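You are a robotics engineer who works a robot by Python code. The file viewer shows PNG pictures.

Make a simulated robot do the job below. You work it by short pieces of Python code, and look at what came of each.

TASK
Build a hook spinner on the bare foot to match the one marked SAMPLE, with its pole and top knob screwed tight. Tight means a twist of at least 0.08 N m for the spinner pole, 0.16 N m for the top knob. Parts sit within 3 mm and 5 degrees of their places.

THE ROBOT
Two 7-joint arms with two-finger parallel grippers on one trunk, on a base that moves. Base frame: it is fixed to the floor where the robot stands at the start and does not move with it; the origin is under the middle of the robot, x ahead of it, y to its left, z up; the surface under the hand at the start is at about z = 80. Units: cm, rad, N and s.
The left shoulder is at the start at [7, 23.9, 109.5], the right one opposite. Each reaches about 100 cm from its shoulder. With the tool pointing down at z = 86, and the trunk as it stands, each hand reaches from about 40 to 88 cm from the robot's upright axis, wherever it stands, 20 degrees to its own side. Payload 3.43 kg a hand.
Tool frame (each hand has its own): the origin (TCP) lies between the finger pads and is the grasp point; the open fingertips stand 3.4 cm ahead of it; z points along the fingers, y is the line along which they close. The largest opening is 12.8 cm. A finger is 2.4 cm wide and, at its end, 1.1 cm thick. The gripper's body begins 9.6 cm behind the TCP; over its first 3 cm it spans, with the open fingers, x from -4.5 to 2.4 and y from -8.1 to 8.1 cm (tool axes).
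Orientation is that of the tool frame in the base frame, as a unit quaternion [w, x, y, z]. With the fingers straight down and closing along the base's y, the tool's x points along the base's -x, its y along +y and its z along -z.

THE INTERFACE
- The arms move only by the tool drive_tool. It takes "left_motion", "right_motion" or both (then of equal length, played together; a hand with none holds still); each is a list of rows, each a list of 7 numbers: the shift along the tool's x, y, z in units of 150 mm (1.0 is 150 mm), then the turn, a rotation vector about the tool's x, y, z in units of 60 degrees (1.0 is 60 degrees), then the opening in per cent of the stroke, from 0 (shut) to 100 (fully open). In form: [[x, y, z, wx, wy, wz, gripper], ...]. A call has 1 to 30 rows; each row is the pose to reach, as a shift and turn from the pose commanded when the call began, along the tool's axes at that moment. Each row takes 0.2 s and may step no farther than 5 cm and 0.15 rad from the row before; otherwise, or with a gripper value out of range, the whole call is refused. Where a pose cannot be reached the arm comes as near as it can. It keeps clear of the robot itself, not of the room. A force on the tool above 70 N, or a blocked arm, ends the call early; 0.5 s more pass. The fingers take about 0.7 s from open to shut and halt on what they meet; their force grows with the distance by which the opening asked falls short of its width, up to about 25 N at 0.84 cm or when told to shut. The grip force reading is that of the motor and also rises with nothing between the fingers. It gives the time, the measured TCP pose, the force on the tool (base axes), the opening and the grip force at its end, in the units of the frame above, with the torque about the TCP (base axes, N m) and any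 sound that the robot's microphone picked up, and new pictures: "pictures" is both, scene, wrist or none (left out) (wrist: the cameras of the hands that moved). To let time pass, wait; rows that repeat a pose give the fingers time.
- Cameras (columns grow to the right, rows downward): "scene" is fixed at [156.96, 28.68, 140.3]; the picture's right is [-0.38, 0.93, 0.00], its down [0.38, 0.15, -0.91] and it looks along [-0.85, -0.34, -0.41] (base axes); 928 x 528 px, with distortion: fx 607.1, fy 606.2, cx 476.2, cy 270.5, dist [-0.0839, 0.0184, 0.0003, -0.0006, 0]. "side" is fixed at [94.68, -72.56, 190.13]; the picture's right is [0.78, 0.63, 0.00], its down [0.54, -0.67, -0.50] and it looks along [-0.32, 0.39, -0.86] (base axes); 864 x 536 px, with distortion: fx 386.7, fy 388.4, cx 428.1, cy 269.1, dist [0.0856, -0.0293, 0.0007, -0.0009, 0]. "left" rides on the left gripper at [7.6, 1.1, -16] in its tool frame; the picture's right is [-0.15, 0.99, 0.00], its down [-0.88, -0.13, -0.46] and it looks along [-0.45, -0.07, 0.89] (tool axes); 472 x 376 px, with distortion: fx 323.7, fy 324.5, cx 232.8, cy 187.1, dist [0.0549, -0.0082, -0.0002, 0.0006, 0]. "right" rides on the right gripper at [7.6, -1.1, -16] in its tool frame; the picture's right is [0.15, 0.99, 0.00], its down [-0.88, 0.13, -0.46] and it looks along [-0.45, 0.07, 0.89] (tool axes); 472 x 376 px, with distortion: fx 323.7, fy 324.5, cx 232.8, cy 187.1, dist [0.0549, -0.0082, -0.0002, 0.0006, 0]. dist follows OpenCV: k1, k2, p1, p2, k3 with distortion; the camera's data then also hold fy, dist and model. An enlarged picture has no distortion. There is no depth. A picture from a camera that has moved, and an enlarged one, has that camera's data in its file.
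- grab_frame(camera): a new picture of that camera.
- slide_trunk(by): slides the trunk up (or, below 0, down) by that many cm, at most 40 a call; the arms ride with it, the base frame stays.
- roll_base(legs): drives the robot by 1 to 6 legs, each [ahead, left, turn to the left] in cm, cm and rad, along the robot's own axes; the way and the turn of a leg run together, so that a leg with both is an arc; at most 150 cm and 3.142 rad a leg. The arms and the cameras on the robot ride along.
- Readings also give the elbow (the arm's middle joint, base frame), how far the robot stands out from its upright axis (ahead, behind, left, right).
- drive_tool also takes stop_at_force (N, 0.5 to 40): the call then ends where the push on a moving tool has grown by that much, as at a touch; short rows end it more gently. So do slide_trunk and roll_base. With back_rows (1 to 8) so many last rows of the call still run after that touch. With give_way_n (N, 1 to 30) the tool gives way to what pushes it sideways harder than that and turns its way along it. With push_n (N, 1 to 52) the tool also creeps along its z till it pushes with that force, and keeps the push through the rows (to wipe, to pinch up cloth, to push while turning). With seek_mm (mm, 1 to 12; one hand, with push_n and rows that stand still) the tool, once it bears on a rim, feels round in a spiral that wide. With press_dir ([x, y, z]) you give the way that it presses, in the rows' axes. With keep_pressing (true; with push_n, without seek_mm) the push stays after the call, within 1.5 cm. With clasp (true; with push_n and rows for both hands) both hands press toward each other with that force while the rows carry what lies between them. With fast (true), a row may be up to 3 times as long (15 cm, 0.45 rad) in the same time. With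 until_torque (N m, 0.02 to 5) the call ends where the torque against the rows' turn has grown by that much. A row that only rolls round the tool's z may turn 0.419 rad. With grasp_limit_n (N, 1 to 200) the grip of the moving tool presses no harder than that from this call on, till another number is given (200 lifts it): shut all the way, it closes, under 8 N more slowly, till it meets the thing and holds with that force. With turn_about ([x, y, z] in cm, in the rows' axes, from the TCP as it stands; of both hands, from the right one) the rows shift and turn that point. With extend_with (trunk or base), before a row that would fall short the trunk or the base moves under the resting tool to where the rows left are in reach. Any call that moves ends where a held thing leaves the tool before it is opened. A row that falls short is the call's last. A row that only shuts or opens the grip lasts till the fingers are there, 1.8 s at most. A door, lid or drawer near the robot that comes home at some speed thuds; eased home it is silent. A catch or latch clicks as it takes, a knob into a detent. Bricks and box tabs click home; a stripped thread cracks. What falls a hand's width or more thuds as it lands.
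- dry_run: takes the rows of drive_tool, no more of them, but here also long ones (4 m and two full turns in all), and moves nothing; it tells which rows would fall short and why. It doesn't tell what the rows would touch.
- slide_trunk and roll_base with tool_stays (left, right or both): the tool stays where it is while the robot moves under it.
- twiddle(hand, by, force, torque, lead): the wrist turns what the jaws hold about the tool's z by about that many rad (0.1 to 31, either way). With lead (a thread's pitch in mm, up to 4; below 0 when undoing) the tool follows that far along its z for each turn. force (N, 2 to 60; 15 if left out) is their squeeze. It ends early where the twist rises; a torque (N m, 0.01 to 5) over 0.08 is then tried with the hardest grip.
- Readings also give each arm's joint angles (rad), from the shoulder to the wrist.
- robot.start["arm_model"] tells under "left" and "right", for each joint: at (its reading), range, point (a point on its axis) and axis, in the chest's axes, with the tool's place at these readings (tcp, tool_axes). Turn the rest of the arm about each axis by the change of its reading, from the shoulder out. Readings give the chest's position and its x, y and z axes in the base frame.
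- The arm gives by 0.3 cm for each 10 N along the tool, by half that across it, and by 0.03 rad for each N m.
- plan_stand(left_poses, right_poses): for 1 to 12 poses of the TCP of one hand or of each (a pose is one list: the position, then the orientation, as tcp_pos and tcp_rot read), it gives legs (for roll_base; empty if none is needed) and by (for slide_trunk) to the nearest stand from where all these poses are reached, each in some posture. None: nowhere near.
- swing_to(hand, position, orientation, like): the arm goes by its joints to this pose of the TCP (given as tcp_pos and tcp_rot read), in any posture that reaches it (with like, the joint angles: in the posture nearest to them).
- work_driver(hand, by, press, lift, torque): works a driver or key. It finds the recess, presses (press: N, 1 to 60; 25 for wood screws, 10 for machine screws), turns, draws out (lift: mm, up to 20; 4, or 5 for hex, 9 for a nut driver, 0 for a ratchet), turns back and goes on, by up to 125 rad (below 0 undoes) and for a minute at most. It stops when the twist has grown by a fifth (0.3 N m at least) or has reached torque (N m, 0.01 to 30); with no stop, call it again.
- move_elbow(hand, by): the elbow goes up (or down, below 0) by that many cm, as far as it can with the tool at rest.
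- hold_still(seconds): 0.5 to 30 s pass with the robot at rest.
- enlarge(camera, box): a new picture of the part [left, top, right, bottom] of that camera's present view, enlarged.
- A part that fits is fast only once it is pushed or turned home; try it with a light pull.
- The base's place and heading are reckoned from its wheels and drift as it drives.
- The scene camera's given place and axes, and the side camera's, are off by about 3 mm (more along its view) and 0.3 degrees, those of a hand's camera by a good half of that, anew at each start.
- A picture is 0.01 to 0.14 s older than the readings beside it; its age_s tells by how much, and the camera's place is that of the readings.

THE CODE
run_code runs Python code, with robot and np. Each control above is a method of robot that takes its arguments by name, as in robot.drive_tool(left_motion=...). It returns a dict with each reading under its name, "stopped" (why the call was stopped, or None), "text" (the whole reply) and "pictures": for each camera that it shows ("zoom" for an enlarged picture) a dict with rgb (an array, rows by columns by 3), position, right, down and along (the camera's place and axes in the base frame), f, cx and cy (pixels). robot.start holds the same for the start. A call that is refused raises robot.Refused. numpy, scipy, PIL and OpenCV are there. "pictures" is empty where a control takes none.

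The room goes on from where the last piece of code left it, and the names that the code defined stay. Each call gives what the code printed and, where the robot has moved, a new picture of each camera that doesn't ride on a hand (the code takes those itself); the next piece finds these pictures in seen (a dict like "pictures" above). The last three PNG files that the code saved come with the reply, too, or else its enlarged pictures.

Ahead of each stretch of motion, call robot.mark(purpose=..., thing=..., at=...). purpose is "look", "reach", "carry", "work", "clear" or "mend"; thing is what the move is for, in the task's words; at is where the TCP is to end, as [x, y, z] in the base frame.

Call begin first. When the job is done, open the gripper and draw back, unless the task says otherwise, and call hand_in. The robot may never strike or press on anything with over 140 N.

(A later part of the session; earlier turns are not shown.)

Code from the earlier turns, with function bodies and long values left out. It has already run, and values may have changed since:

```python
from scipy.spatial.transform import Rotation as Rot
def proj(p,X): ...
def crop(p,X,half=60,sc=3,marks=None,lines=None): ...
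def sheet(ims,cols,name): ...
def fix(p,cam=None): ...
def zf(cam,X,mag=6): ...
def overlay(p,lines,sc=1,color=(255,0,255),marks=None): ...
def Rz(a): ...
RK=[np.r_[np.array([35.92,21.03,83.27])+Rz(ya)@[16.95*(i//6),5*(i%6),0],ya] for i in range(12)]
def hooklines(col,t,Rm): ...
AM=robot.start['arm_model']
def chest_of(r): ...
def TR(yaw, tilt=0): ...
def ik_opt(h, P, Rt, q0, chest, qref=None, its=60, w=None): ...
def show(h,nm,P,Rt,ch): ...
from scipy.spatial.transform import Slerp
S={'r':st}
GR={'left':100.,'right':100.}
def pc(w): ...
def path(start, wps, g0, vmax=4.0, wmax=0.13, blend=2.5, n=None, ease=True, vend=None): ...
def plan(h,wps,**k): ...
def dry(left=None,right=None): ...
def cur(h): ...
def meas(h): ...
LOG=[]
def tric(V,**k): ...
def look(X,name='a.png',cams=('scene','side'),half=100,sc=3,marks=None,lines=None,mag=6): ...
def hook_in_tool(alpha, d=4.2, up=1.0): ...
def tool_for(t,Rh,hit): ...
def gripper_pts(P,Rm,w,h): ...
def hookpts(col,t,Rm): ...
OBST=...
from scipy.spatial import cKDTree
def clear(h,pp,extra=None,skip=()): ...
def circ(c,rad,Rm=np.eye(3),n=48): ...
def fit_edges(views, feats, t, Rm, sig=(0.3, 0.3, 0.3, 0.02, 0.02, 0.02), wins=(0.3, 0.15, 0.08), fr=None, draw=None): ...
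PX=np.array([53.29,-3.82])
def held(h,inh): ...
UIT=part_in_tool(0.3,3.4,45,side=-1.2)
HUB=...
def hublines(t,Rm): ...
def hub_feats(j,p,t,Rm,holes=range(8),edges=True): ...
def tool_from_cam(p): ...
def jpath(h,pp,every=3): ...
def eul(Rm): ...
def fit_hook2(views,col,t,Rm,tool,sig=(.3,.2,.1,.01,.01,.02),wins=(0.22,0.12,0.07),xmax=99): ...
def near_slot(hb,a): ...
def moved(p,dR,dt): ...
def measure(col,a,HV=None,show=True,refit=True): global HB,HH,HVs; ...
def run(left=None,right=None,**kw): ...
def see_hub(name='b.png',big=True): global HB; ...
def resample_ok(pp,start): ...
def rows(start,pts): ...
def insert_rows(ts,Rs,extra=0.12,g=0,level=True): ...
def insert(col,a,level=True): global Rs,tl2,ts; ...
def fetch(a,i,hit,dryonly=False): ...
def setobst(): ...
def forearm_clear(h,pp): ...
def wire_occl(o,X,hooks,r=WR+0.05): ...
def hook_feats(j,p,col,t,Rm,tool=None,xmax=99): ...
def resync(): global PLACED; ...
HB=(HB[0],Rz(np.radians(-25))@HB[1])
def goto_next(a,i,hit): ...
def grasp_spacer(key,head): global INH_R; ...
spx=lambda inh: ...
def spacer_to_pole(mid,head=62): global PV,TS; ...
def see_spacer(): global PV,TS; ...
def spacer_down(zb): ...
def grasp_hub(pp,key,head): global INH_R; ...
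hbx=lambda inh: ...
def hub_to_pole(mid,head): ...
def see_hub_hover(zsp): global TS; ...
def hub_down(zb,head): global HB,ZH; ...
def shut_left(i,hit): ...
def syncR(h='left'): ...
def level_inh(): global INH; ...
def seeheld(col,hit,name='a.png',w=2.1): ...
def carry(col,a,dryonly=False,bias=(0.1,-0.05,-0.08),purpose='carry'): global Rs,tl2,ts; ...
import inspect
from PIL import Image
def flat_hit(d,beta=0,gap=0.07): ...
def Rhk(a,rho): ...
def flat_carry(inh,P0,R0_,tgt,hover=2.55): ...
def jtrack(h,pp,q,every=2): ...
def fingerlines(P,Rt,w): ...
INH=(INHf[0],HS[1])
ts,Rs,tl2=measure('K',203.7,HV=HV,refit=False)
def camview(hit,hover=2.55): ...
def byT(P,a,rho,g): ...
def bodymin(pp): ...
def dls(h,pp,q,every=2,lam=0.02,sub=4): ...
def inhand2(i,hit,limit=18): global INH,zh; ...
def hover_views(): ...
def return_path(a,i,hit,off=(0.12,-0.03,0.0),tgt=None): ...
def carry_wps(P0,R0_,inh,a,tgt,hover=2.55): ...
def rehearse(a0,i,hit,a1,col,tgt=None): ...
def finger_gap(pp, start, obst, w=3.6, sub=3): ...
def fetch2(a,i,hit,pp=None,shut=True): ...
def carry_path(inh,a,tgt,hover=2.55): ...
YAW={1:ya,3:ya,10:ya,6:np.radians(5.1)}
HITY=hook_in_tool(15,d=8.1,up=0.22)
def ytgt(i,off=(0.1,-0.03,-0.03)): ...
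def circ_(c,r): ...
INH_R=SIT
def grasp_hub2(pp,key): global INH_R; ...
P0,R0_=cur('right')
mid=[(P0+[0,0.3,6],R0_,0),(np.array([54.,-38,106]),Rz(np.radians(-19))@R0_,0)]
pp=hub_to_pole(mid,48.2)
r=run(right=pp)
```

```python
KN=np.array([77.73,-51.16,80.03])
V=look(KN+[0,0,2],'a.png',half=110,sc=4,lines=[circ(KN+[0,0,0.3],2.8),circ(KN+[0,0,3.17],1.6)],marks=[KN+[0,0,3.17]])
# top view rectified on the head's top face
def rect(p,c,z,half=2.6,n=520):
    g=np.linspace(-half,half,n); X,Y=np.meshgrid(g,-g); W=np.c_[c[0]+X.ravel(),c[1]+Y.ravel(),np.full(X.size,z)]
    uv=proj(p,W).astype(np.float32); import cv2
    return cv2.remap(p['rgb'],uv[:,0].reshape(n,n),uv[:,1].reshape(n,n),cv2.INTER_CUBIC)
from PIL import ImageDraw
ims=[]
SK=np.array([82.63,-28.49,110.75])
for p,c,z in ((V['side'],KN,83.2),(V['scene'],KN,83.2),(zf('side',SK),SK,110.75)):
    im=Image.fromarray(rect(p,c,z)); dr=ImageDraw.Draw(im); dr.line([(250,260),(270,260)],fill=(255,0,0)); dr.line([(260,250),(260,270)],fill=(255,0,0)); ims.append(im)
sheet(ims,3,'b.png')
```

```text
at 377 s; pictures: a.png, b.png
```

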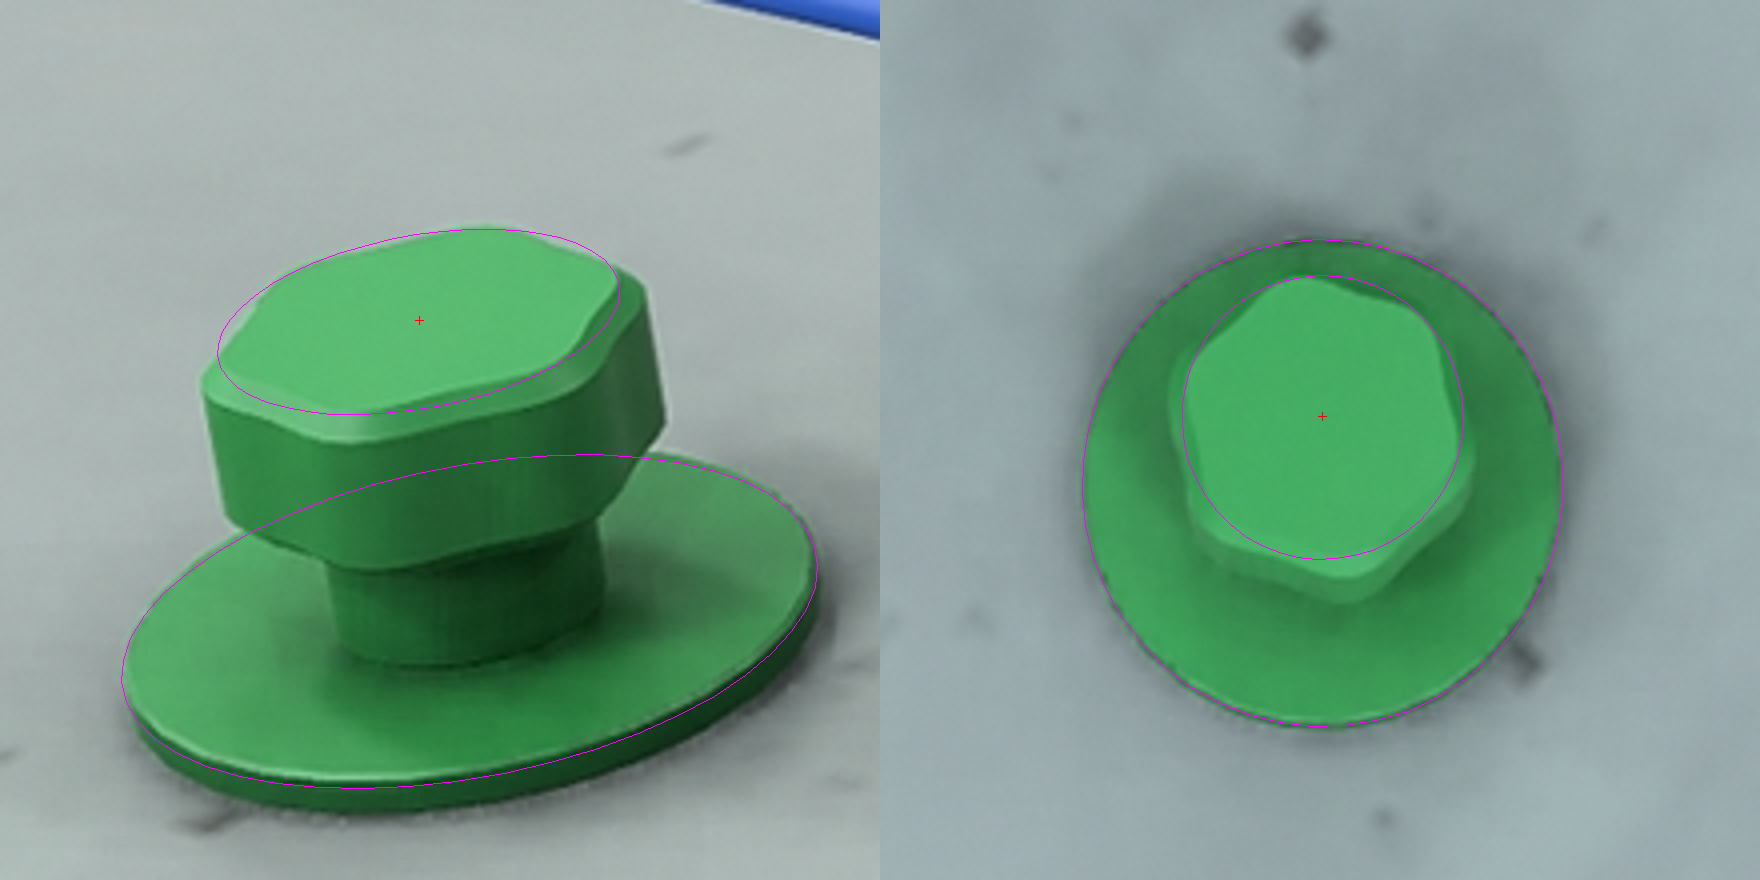

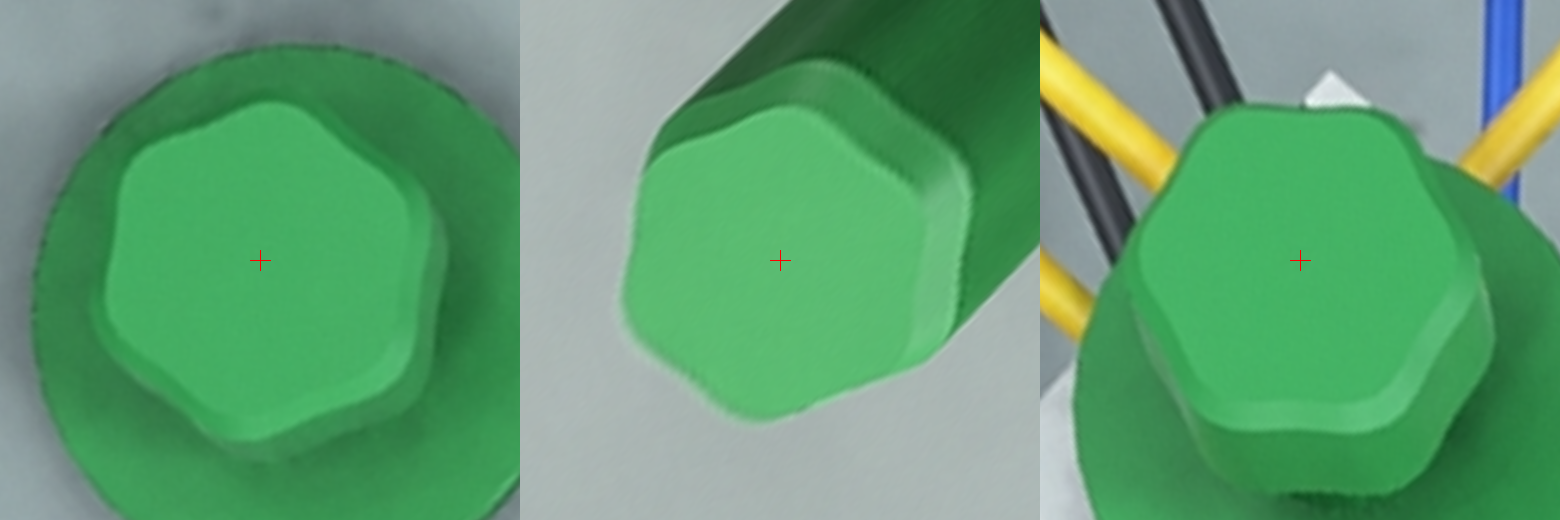

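```python
ch=chest_of(S['r'])
def bestR(P,Rt):
    b=None
    for q7 in (-2,0,2):
        q0=np.array([1.3,0.7,-1.5,1.4,-1.6,1.5,q7]); s=ik_opt('right',np.array(P,float),Rt,q0,ch)
        if b is None or s[1]-s[2]<b[1]-b[2]-0.01: b=s
    return b
for hd in (25,-35,-95,-155):
    Rg=TR(hd); Pg=KN+[0,0,4.5]
    print('heading',hd); clear('right',[(Pg+[0,0,h],Rg,pc(5)) for h in (0,3,6,10)],skip=('knob',))
    for nm,P in (('knob',Pg),('pole',np.r_[PX,114])):
        b=bestR(P,Rg); print('   ',nm,b[0].round(2),'err %.1f marg %.2f j%d'%b[1:4],b[4].round(0))
print(S['r']['right_joint angles'],np.array(AM['right']['range']))
print([ (k,c[0].round(1),round(float(np.degrees(np.arctan2(-c[1][1,0],-c[1][0,0]))),1),round(float(np.degrees(np.arccos(-c[1][2,2]))),1)) for k,(h,c,d_,a_) in enumerate(LOG[:16]) if h=='right'])
```

```text
heading 25
clearance {'sample': (3.9, 0), 'pole': (45.9, 0), 'built': (32.2, 0), 'hub2': (43.0, 1)} lowest 81.13 rows 4
    knob [ 1.03  0.45 -0.49  0.86 -2.48  1.77  2.74] err 0.0 marg 0.24 j6 [ 44. -50. 104.]
    pole [ 1.85  0.18 -1.49  1.72 -1.28  1.66 -2.01] err 0.0 marg 0.35 j6 [ 50. -37. 134.]
heading -35
clearance {'sample': (2.0, 0), 'pole': (43.8, 0), 'built': (30.2, 0), 'hub2': (41.0, 0)} lowest 81.13 rows 4
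    knob [ 1.33  0.63 -1.46  0.86 -1.69  1.42 -2.3 ] err 0.0 marg 0.59 j6 [ 45. -56. 114.]
    pole [ 2.29  0.08 -2.06  1.72  2.3  -1.16  1.9 ] err 0.0 marg 0.49 j2 [ 42. -34. 149.]
heading -95
clearance {'sample': (2.6, 2), 'pole': (42.9, 0), 'built': (29.4, 0), 'hub2': (39.9, 0)} lowest 81.13 rows 4
    knob [ 1.35  0.63 -1.51  0.86 -1.66  1.4  -1.25] err 0.0 marg 0.60 j6 [ 45. -56. 114.]
    pole [ 1.85  0.18 -1.49  1.72 -1.28  1.66  0.08] err 0.0 marg 0.35 j6 [ 50. -37. 134.]
heading -155
clearance {'sample': (3.7, 0), 'pole': (45.9, 0), 'built': (32.2, 0), 'hub2': (43.0, 1)} lowest 81.13 rows 4
    knob [ 1.28  0.62 -1.32  0.86 -1.8   1.48 -0.22] err 0.0 marg 0.53 j6 [ 44. -55. 112.]
    pole [ 1.85  0.18 -1.49  1.72 -1.28  1.66  1.13] err 0.0 marg 0.35 j6 [ 50. -37. 134.]
[1.73, 0.497, -1.616, 2.382, -2.192, 1.14, 1.232] [[-1.152  2.967]
 [-0.401  2.566]
 [-2.566  2.566]
 [ 0.035  2.513]
 [-2.862  2.862]
 [-2.007  2.007]
 [-3.002  3.002]]
[(0, array([ 41.2, -51.4, 101.5]), -0.0, 0.0), (1, array([ 41.4, -51.2, 101.5]), -0.0, 0.0), (2, array([ 53.4,  -3.7, 106.2]), -0.0, 0.0), (3, array([ 53.4,  -3.9, 104.4]), -0.0, 0.0), (5, array([ 73.5, -62.5,  85.3]), -175.0, 45.0), (6, array([ 73.8, -62.6,  85.3]), -175.0, 45.0), (7, array([ 52.8,  -5. , 114.9]), -118.2, 44.8), (8, array([52.9, -4.7, 88.1]), -118.2, 44.8), (9, array([52.9, -4.7, 88.3]), -118.2, 44.8), (10, array([ 54.3, -34.8,  83.6]), -66.0, 45.0), (11, array([ 53.1, -34.7,  83.6]), -111.0, 45.0), (12, array([ 53.9,  -5.1, 112.9]), -66.0, 45.0), (13, array([53.9, -5.1, 92. ]), -66.0, 45.0), (14, array([53.9, -5.1, 92.3]), -66.0, 45.0), (15, array([ 84.5, -67.4,  85.3]), 180.0, 45.0)]
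at 377 s; pictures: none, as the robot has not moved
```

```python
P0,R0_=cur('right'); Rg=TR(-155); Pg=KN+[0.1,0.12,4.55]
Rmid=Slerp([0,1],Rot.from_matrix([R0_,Rg]))(0.55).as_matrix()
Po=P0+[0,0,0.35]
W=[(Po-R0_[:,2]*5.5,R0_,pc(7.8)),(np.array([55.,-36,108]),Rmid,pc(6.5)),(np.array([71.,-54,97]),Rg,pc(5.4)),(Pg+[-0.3,-0.4,6.0],Rg,pc(5.2)),(Pg,Rg,pc(5.2))]
pp=path((Po,R0_),W,pc(7.8),vmax=4.2,wmax=0.14,blend=1.8); clear('right',pp,skip=('knob',)); print(resample_ok(pp,cur('right'))); d=dry(right=pp)
print([p[0].round(1).tolist() for p in pp[::2]]); forearm_clear('right',pp)
ok=min(cKDTree(OBST['sample']).query(gripper_pts(P,Rm,g*.128,'right'))[0].min() for P,Rm,g in pp)>3
if ok and 'every row' in d['text'] and len(pp)<=30:
    robot.mark(purpose='clear',thing='hub',at=Po.tolist())
    r=run(right=[(Po,R0_,pc(7.8))])
    robot.mark(purpose='reach',thing='top knob',at=Pg.tolist())
    r=run(right=pp); print(r['right_joint angles'])
    see_hub()
```

```text
clearance {'sample': (3.6, 20), 'pole': (3.9, 0), 'built': (7.3, 0), 'hub2': (7.4, 0)} lowest 81.18 rows 21
(np.float64(4.018950331521915), 0.06694757883192734)
every row is in reach
[[51.7, -5.6, 109.4], [50.2, -10.4, 112.0], [51.7, -18.2, 110.8], [53.1, -26.0, 109.6], [54.6, -33.8, 108.3], [58.5, -39.9, 105.6], [63.3, -45.4, 102.3], [68.2, -50.8, 98.9], [73.3, -53.1, 94.7], [77.6, -51.3, 88.6], [77.8, -51.0, 84.6]]
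forearm axis to pole, sample [25.6 13.6] last q [ 1.28  0.62 -1.32  0.86 -1.8   1.48 -0.22]
right meas-cmd [-0.13 -0.12  0.08] [-0.06  0.51  0.19] F [0.0, 0.3, 0.2] T [0.0, -0.01, -0.01] w 7.77 t 378.2
right meas-cmd [-0.19 -0.07 -0.36] [-0.19  0.31  0.07] F [-0.8, -0.6, -0.3] T [-0.02, 0.0, 0.0] w 5.24 t 383.7
[1.477, 0.639, -1.826, 0.901, -1.435, 1.281, -0.183]
hub [ 53.303  -3.785 105.124] [48.41 -0.08  0.02] tilt 0.08 (379, 0.006)
at 384 s; pictures: scene, side, b.png
```

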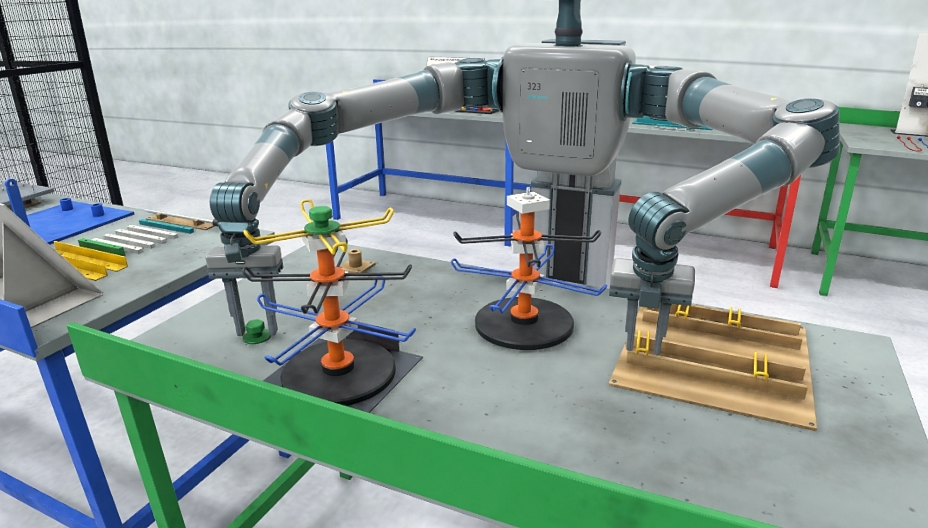

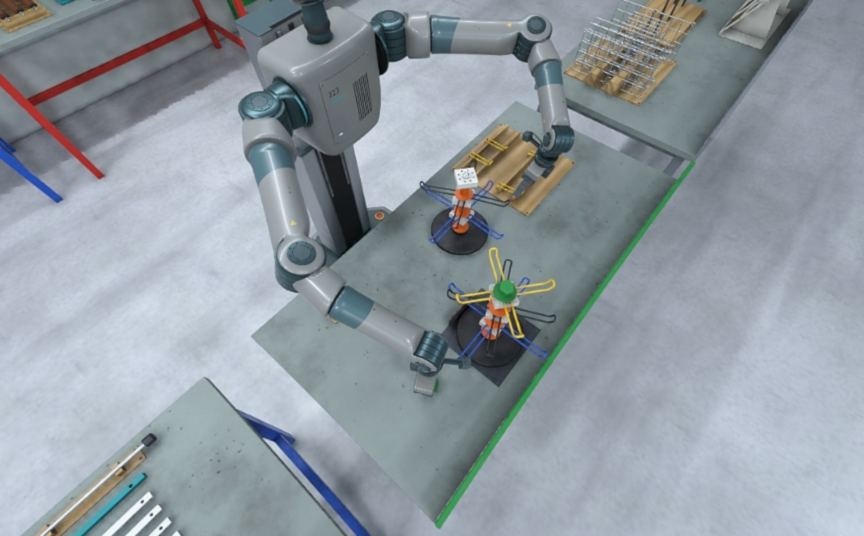

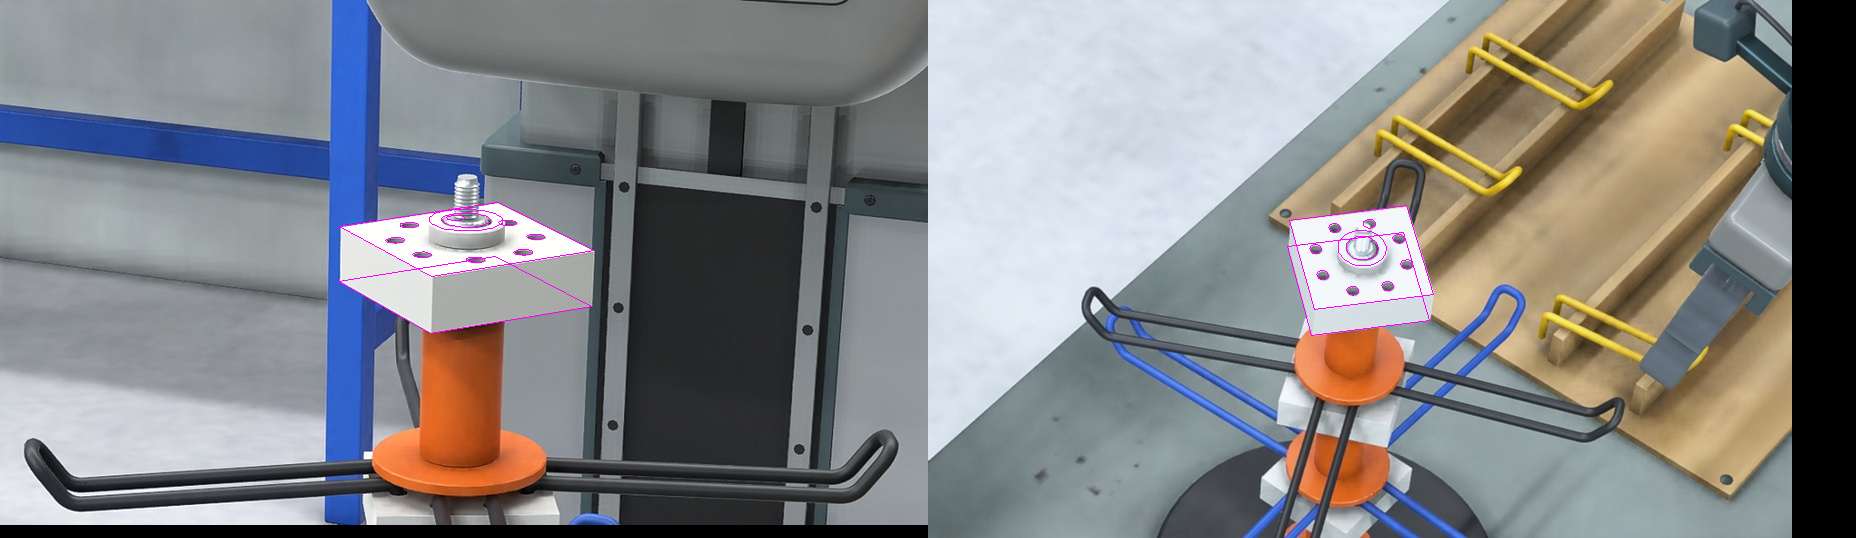

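```python
ZH=105.13
g_=np.linspace(-2.9,2.9,7); OBST['hub2']=np.array([[x,y,z] for x in g_ for y in g_ for z in (0,1.8)])@HB[1].T+HB[0]
print(meas('left')[0]-cur('left')[0])
Pg,Rg=ytgt(6,off=(0.08,-0.1,-0.08))
robot.mark(purpose='reach',thing='yellow hook',at=Pg.tolist())
r=run(left=[(Pg+[0,0,0.4],Rg,GR['left']),(Pg,Rg,GR['left']),(Pg,Rg,0)],grasp_limit_n=200); print(r['left_grip_force'])
inhand2(6,HITY)
X=RK[6][:3]+Rz(YAW[6])@[8,0,0]; V=look(X,'a.png',half=100,sc=3,lines=hooklines('Y',*held('left',INH)))
```

```text
[0.007 0.114 0.028]
left meas-cmd [-0.11  0.33  0.06] [ 0.3  -0.04 -0.17] F [0.2, 0.4, 2.7] T [0.06, -0.01, -0.01] w 2.13 t 384.9
25.4
in hand [7.835 0.032 5.233] nominal [7.824 0.    5.276] [-0.44 -0.07  0.2 ] [181] 0.011
at 385 s; pictures: scene, side, c.png, a.png
```

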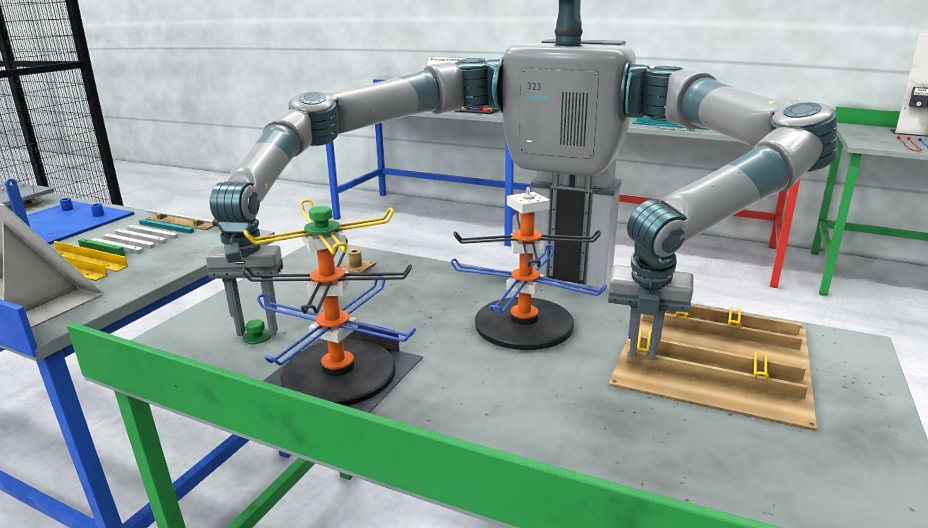

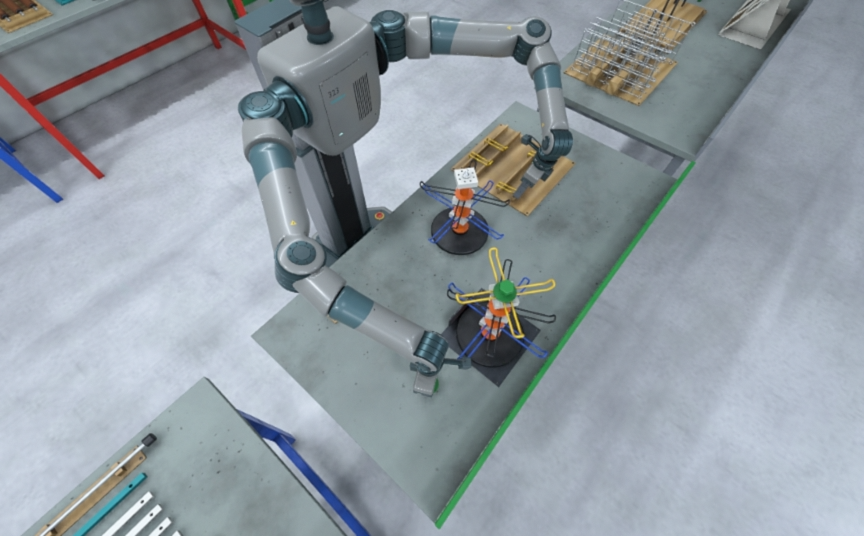

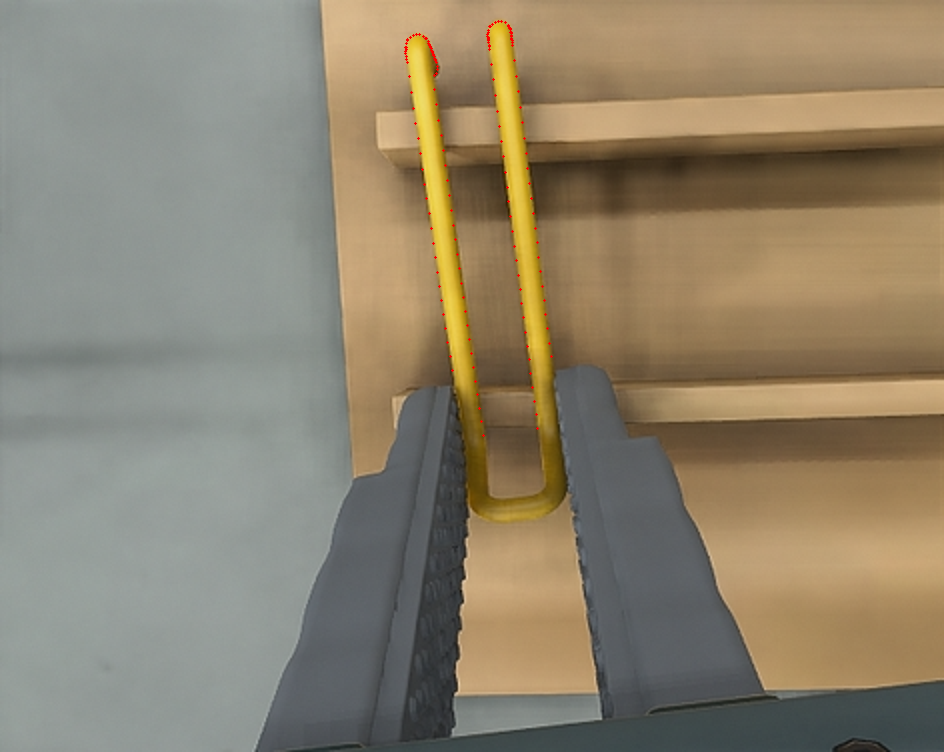

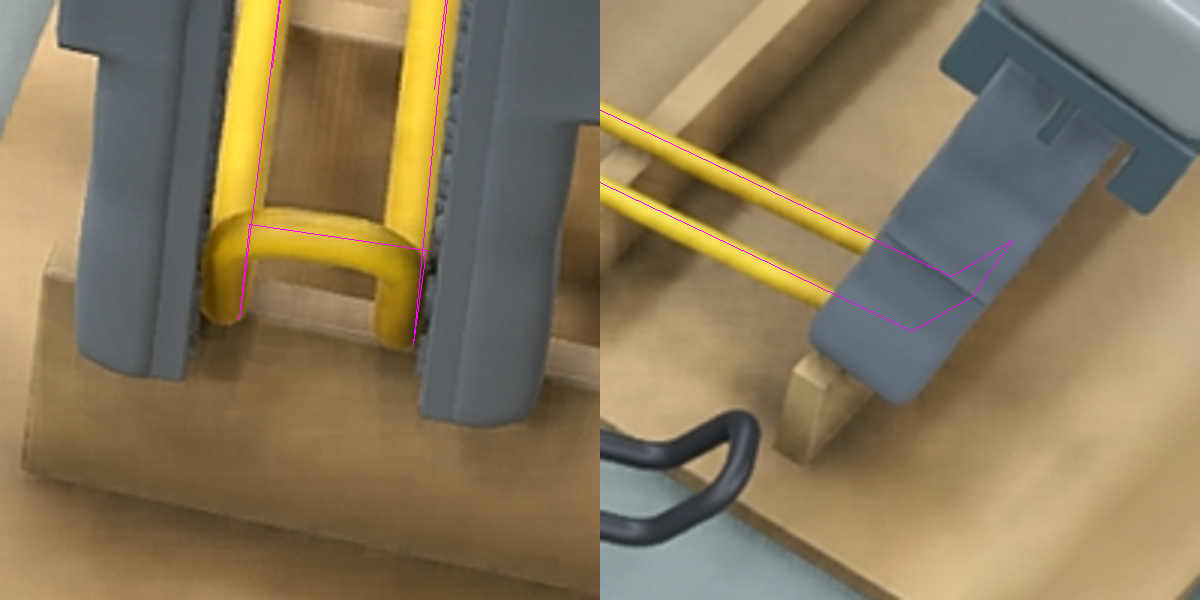

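```python
def carry(col,a,dryonly=False,bias=(0.1,-0.05,-0.08),purpose='carry',mind=1.0):
    global ts,Rs,tl2
    name={'B':'blue','K':'black','Y':'yellow'}; resync()
    t,Rk=near_slot(HB,a); pp=carry_path(INH,a,(t+np.array(bias),Rk))
    clear('left',pp,hookpts(col,*INH)); print(resample_ok(pp,cur('left')))
    O=cKDTree(np.concatenate([OBST[k] for k in ('sample','pole','built','hub2')]))
    dm=[round(float(O.query(np.r_[gripper_pts(P,Rm,2.2,'left'),hookpts(col,*INH)@Rm.T+P])[0].min()),1) for P,Rm,g in pp]; print(dm)
    if len(pp)>30 or min(dm)<mind: print('not run'); return pp
    d=dry(left=pp)
    if dryonly or 'every row' not in d['text']: print([(P+Rm@INH[0]).round(1).tolist() for P,Rm,g in pp]); return pp
    robot.mark(purpose=purpose,thing=name[col]+' hook',at=pp[-1][0].tolist())
    r=run(left=pp); print(r['left_joint angles'])
    if r['stopped']: return pp
    ts,Rs,tl2=measure(col,a,refit=False)
pp=carry('Y',48.4,bias=(0.05,-0.1,-0.08))
```

```text
clearance {'sample': (25.3, 17), 'pole': (2.2, 17), 'built': (4.3, 7), 'knob': (56.9, 17), 'hub2': (0.8, 17)} lowest 82.87 rows 18
(np.float64(2.981648621178074), 0.07476643671861911)
[9.3, 9.4, 9.5, 9.3, 8.2, 6.8, 5.4, 4.3, 5.3, 5.5, 5.2, 6.1, 6.9, 5.6, 4.1, 2.7, 1.5, 0.8]
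not run
at 385 s; pictures: none, as the robot has not moved
```

```python
pp=carry('Y',48.4,bias=(0.05,-0.1,-0.08),mind=0.7)
```

```text
clearance {'sample': (25.3, 17), 'pole': (2.2, 17), 'built': (4.3, 7), 'knob': (56.9, 17), 'hub2': (0.8, 17)} lowest 82.87 rows 18
(np.float64(2.981648621178074), 0.07476643671861911)
[9.3, 9.4, 9.5, 9.3, 8.2, 6.8, 5.4, 4.3, 5.3, 5.5, 5.2, 6.1, 6.9, 5.6, 4.1, 2.7, 1.5, 0.8]
every row is in reach
STOP stopped in row 12 (left hand): the held thing left the tool; the commanded pose is now the measured one
left meas-cmd [0. 0. 0.] [0. 0. 0.] F [-0.1, 0.0, -0.6] T [-0.04, 0.0, 0.0] w 0.0 t 387.7
[1.813, 0.75, -1.775, 1.634, -1.159, 1.604, -1.894]
at 388 s; pictures: scene, side
```

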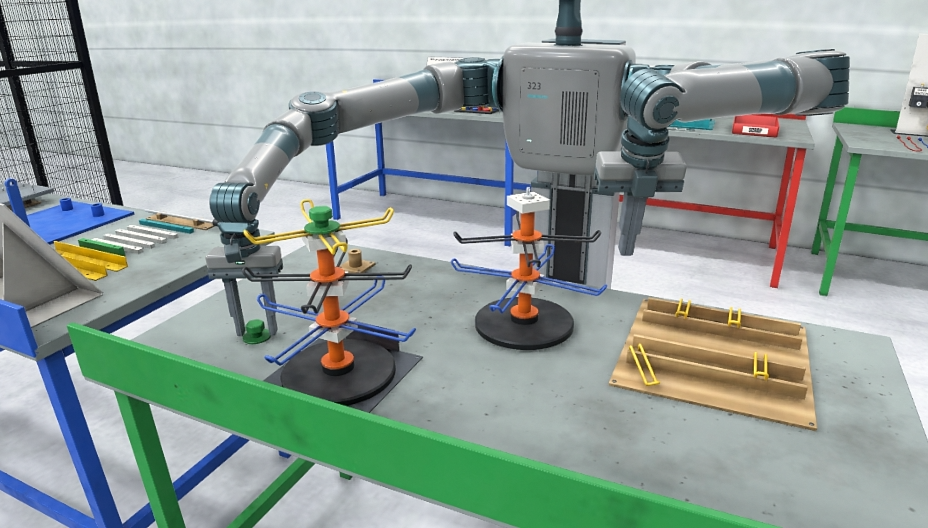

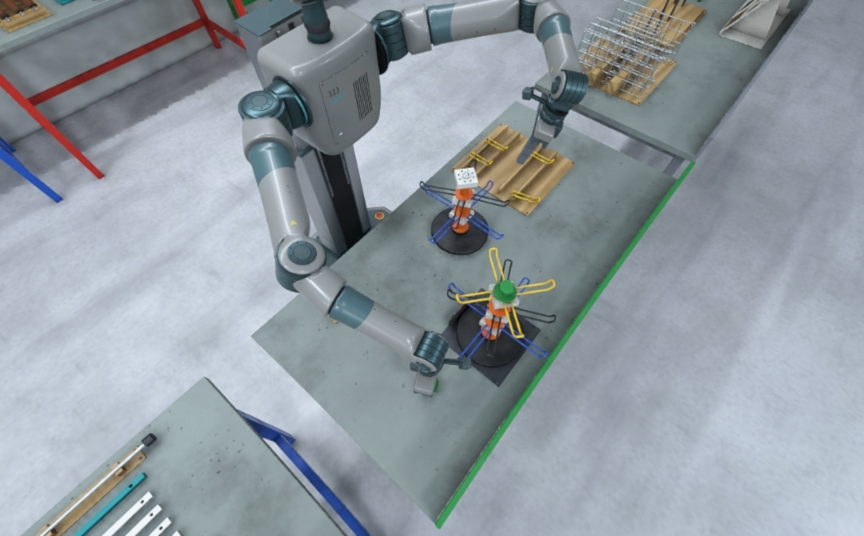

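```python
print(S['r']['text'][-420:]); print(meas('left')[0],[p[0].round(1).tolist() for p in pp[:13]])
X=np.array([62,22.5,82.5])
V=look(X,'a.png',half=150,sc=3)
zl=fix(robot.grab_frame(camera='left')['pictures']['left'],'left'); Image.fromarray(zl['rgb']).resize((944,752)).save('b.png')
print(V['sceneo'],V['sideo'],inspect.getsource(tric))
```

```text
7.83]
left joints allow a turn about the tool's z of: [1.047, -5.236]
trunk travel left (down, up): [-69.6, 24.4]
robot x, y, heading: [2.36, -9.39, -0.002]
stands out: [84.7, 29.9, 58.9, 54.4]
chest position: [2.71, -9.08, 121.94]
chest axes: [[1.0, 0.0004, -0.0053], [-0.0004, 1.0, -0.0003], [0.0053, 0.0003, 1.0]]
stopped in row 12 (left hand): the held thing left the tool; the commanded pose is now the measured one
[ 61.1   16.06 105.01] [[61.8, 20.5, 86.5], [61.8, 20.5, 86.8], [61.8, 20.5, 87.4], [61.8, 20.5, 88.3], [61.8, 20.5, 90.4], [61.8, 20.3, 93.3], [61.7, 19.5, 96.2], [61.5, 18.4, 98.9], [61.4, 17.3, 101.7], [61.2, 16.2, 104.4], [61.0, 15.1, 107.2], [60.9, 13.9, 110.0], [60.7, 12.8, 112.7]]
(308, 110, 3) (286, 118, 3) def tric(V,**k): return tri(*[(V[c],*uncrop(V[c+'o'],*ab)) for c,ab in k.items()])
at 388 s; pictures: a.png, b.png
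```

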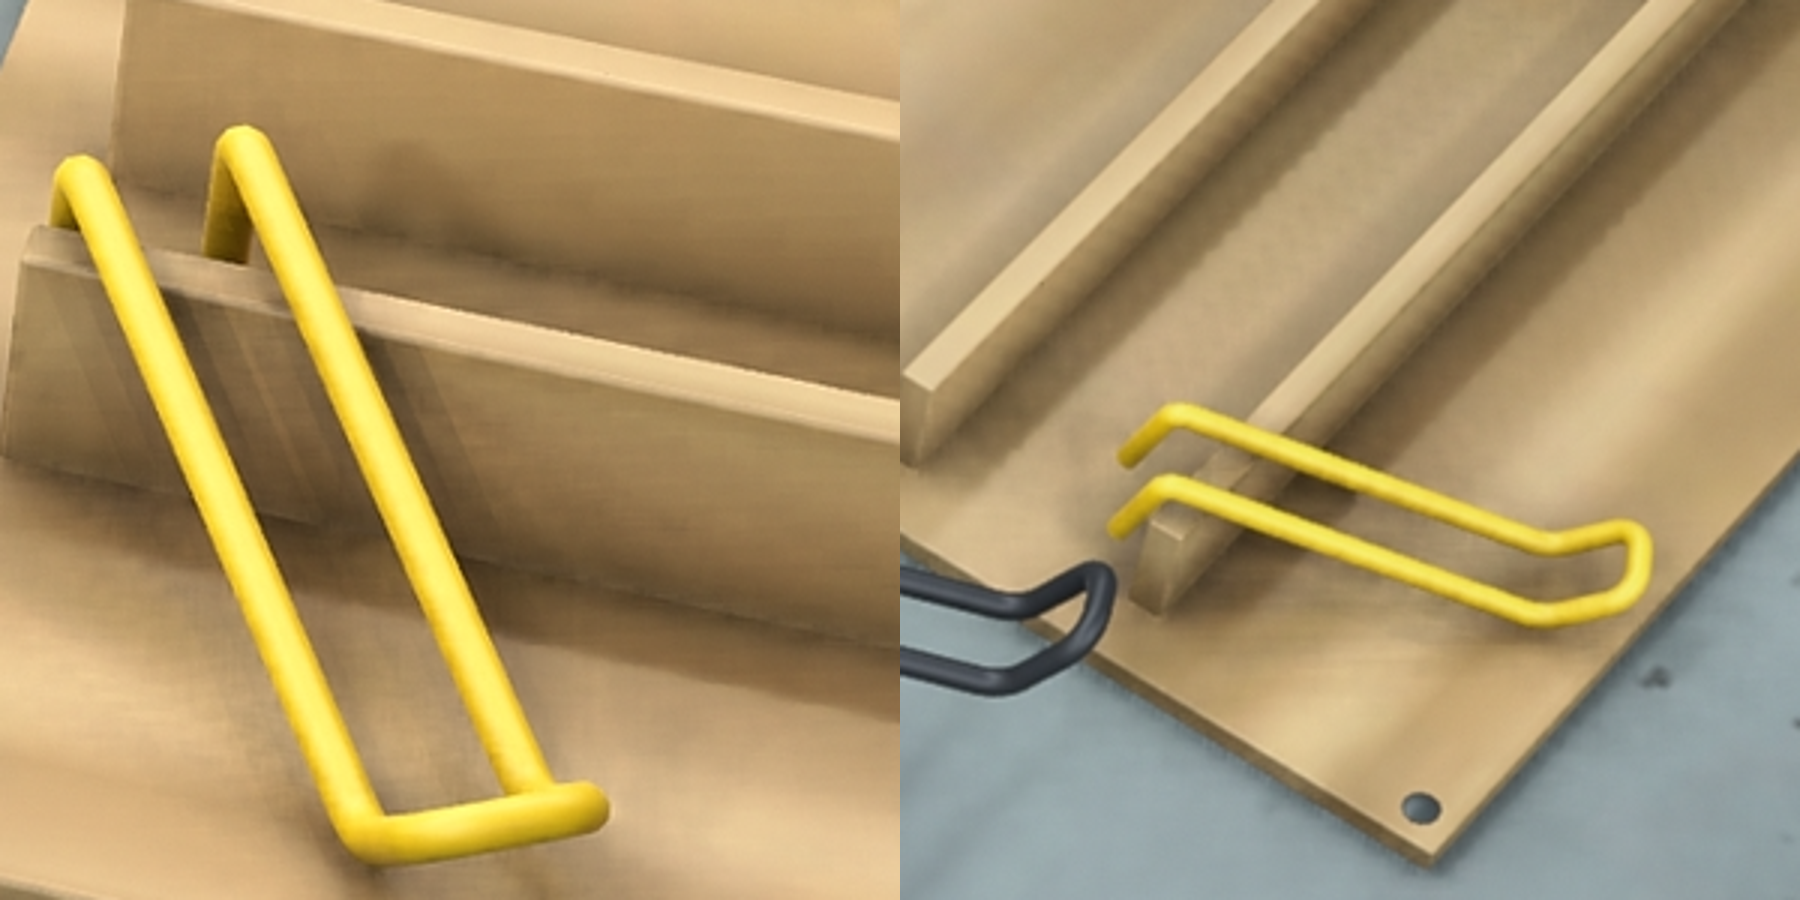

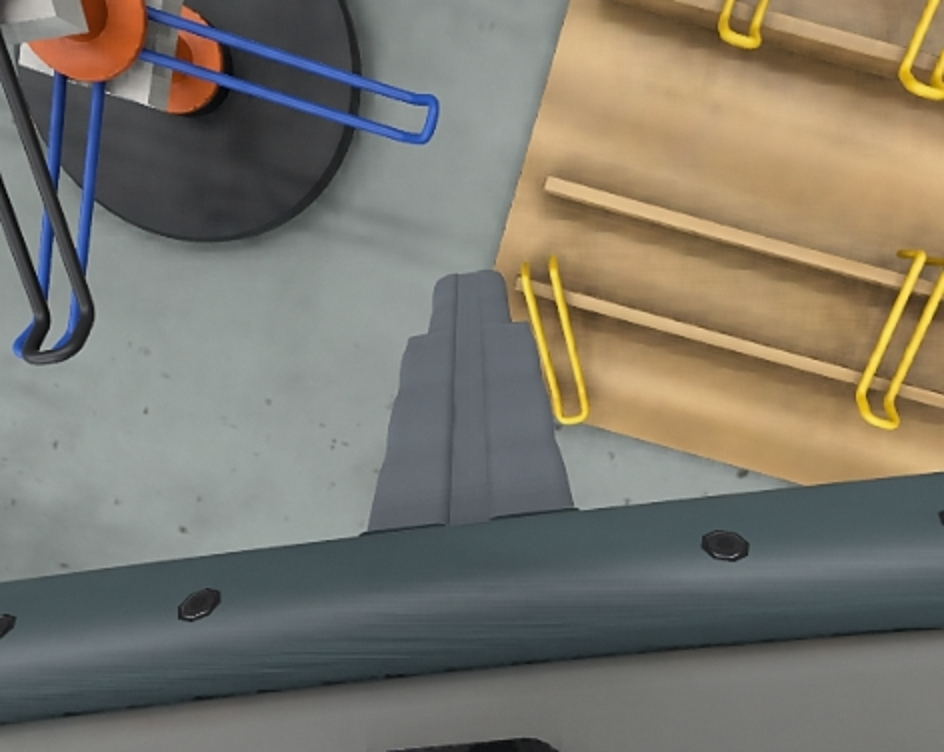

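```python
A=tric(V,scene=(82,178),side=(1168-900,488)); B=tric(V,scene=(240,148),side=(1178-900,416)); C=tric(V,scene=(368,845),side=(1540-900,614))
print(A,B,C)
A,B,C=[np.array(x[0] if isinstance(x,tuple) else x) for x in (A,B,C)]
x=(C-A)/np.linalg.norm(C-A); y=B-A; y-=x*(x@y); y/=np.linalg.norm(y); Rm=np.c_[x,y,np.cross(x,y)]; t=(A+B)/2-x*0.1
print(t,eul(Rm))
for k in range(2): t,Rm,n,e,ft=fit_hook2([V['scene'],V['side'],zl][:2],'Y',t,Rm,meas('left'),sig=(.3,.3,.3,.08,.08,.08),wins=(0.25,0.15,0.07))
print(t,eul(Rm),n,e,'bend',t+Rm@[8.56,-.85,0],t+Rm@[8.56,.85,0]); FY=(t,Rm)
sheet([crop(V[c],X,150,2,lines=hooklines('Y',t,Rm))[0] for c in ('scene','side')],2,'a.png')
```

```text
(array([60.058, 18.42 , 83.641]), array([0.02, 0.02])) (array([59.298, 19.876, 83.909]), array([0.01, 0.01])) (array([66.805, 22.542, 80.937]), array([0.04, 0.04]))
[59.597 19.098 83.807] [31.42 18.88 10.04]
[59.591 19.164 83.888] [30.65 19.14  7.38] [173, 232] 0.027 bend [66.947 22.543 80.978] [66.149 24.03  81.184]
at 388 s; pictures: a.png
```

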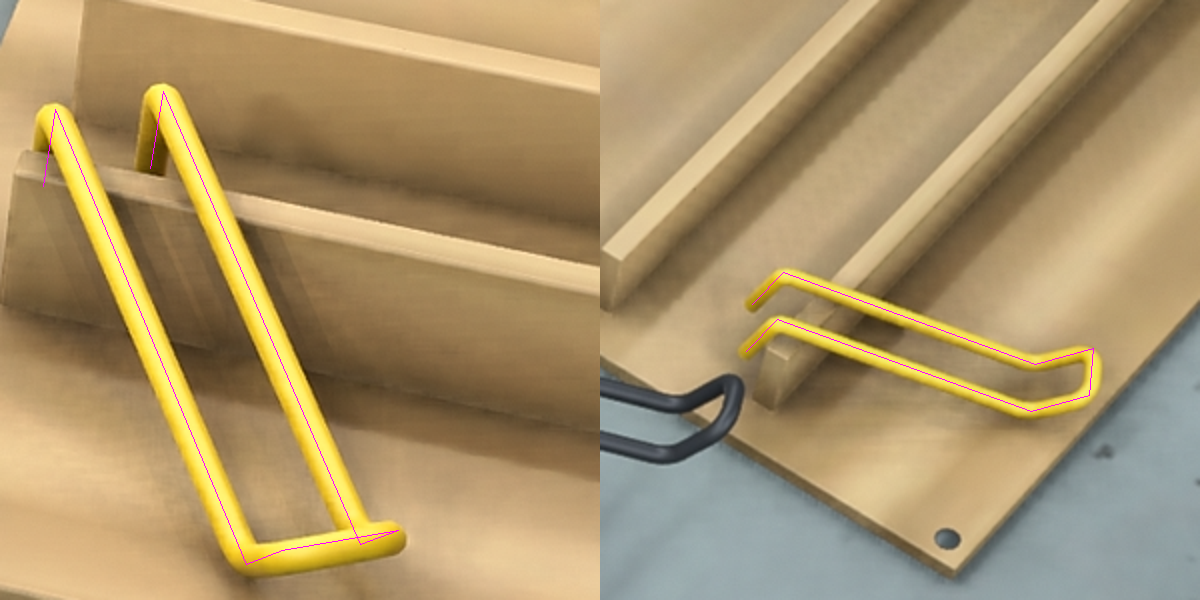

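```python
def tips(P,Rt,w): return np.array([[x,s*(w/2+k),3.4] for x in (-1.2,1.2) for s in (-1,1) for k in (0,1.1)])@Rt.T+P
for up in np.arange(0.6,-0.3,-0.02):
    HV_=hook_in_tool(-14,d=8.5,up=up); Pg,Rg=tool_for(*FY,HV_)
    if tips(Pg,Rg,3.2)[:,2].min()>80.58: break
print('up',up,Pg,np.degrees(np.arccos(-Rg[2,2])),camview(HV_))
Pg=Pg+[0.08,-0.12,-0.03]
pp=plan('left',[(Pg+[-0.6,-0.5,7],Rg,pc(3.4)),(Pg+[0,0,1.0],Rg,pc(3.3))],vmax=3.4,wmax=0.12,blend=1.4)+[(Pg+[0,0,0.3],Rg,pc(3.3)),(Pg,Rg,pc(3.3))]
clear('left',pp); print([(p[0].round(1).tolist(),round(p[2]*.128,1)) for p in pp]); d=dry(left=pp)
t,Rk=near_slot(HB,48.4); ch=chest_of(S['r']); show('left','slot',*tool_for(t,Rk,HV_),ch); clear('left',[(*tool_for(t,Rk,HV_),20)])
if 'every row' in d['text']:
    robot.mark(purpose='mend',thing='yellow hook',at=Pg.tolist())
    r=run(left=pp)
    Xb=FY[0]+FY[1]@[8,0,0.5]; L=hooklines('Y',*FY)+fingerlines(*cur('left'),3.3)
    zh=zf('left',Xb,1.0)
    sheet([crop(zf('scene',Xb),Xb,150,2,lines=L)[0],crop(zf('side',Xb),Xb,150,2,lines=L)[0],overlay(zh,L,2).crop((172,0,772,600))],3,'a.png')
```

```text
up 0.07999999999999952 [66.958 23.049 84.382] 8.740209351209742 [(224, -3), (192, 1), (224, -7), (193, -2), (260, 0), (162, 16)]
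clearance {'sample': (30.3, 10), 'pole': (18.0, 0), 'built': (9.9, 2), 'knob': (65.4, 10), 'hub2': (15.8, 0)} lowest 80.57 rows 11
[([61.4, 16.4, 104.2], 0.2), ([62.2, 17.3, 102.3], 0.7), ([63.2, 18.6, 99.6], 1.3), ([64.3, 19.8, 96.9], 2.0), ([65.3, 21.1, 94.3], 2.7), ([66.2, 22.2, 91.5], 3.3), ([66.7, 22.7, 88.5], 3.4), ([66.9, 22.9, 86.3], 3.3), ([67.0, 22.9, 85.4], 3.3), ([67.0, 22.9, 84.7], 3.3), ([67.0, 22.9, 84.4], 3.3)]
every row is in reach
slot [ 1.91  0.48 -1.7   1.89 -1.47  1.66 -0.91] err 0.0 marg 0.35 j6 [ 47.  32. 135.]
clearance {'sample': (22.2, 0), 'pole': (8.7, 0), 'built': (7.2, 0), 'knob': (58.5, 0), 'hub2': (6.3, 0)} lowest 106.81 rows 1
left meas-cmd [-0.11  0.18 -0.01] [ 0.12  0.1  -0.22] F [0.6, 0.5, 0.1] T [0.03, -0.04, -0.01] w 3.32 t 390.5
at 391 s; pictures: scene, side, a.png
```

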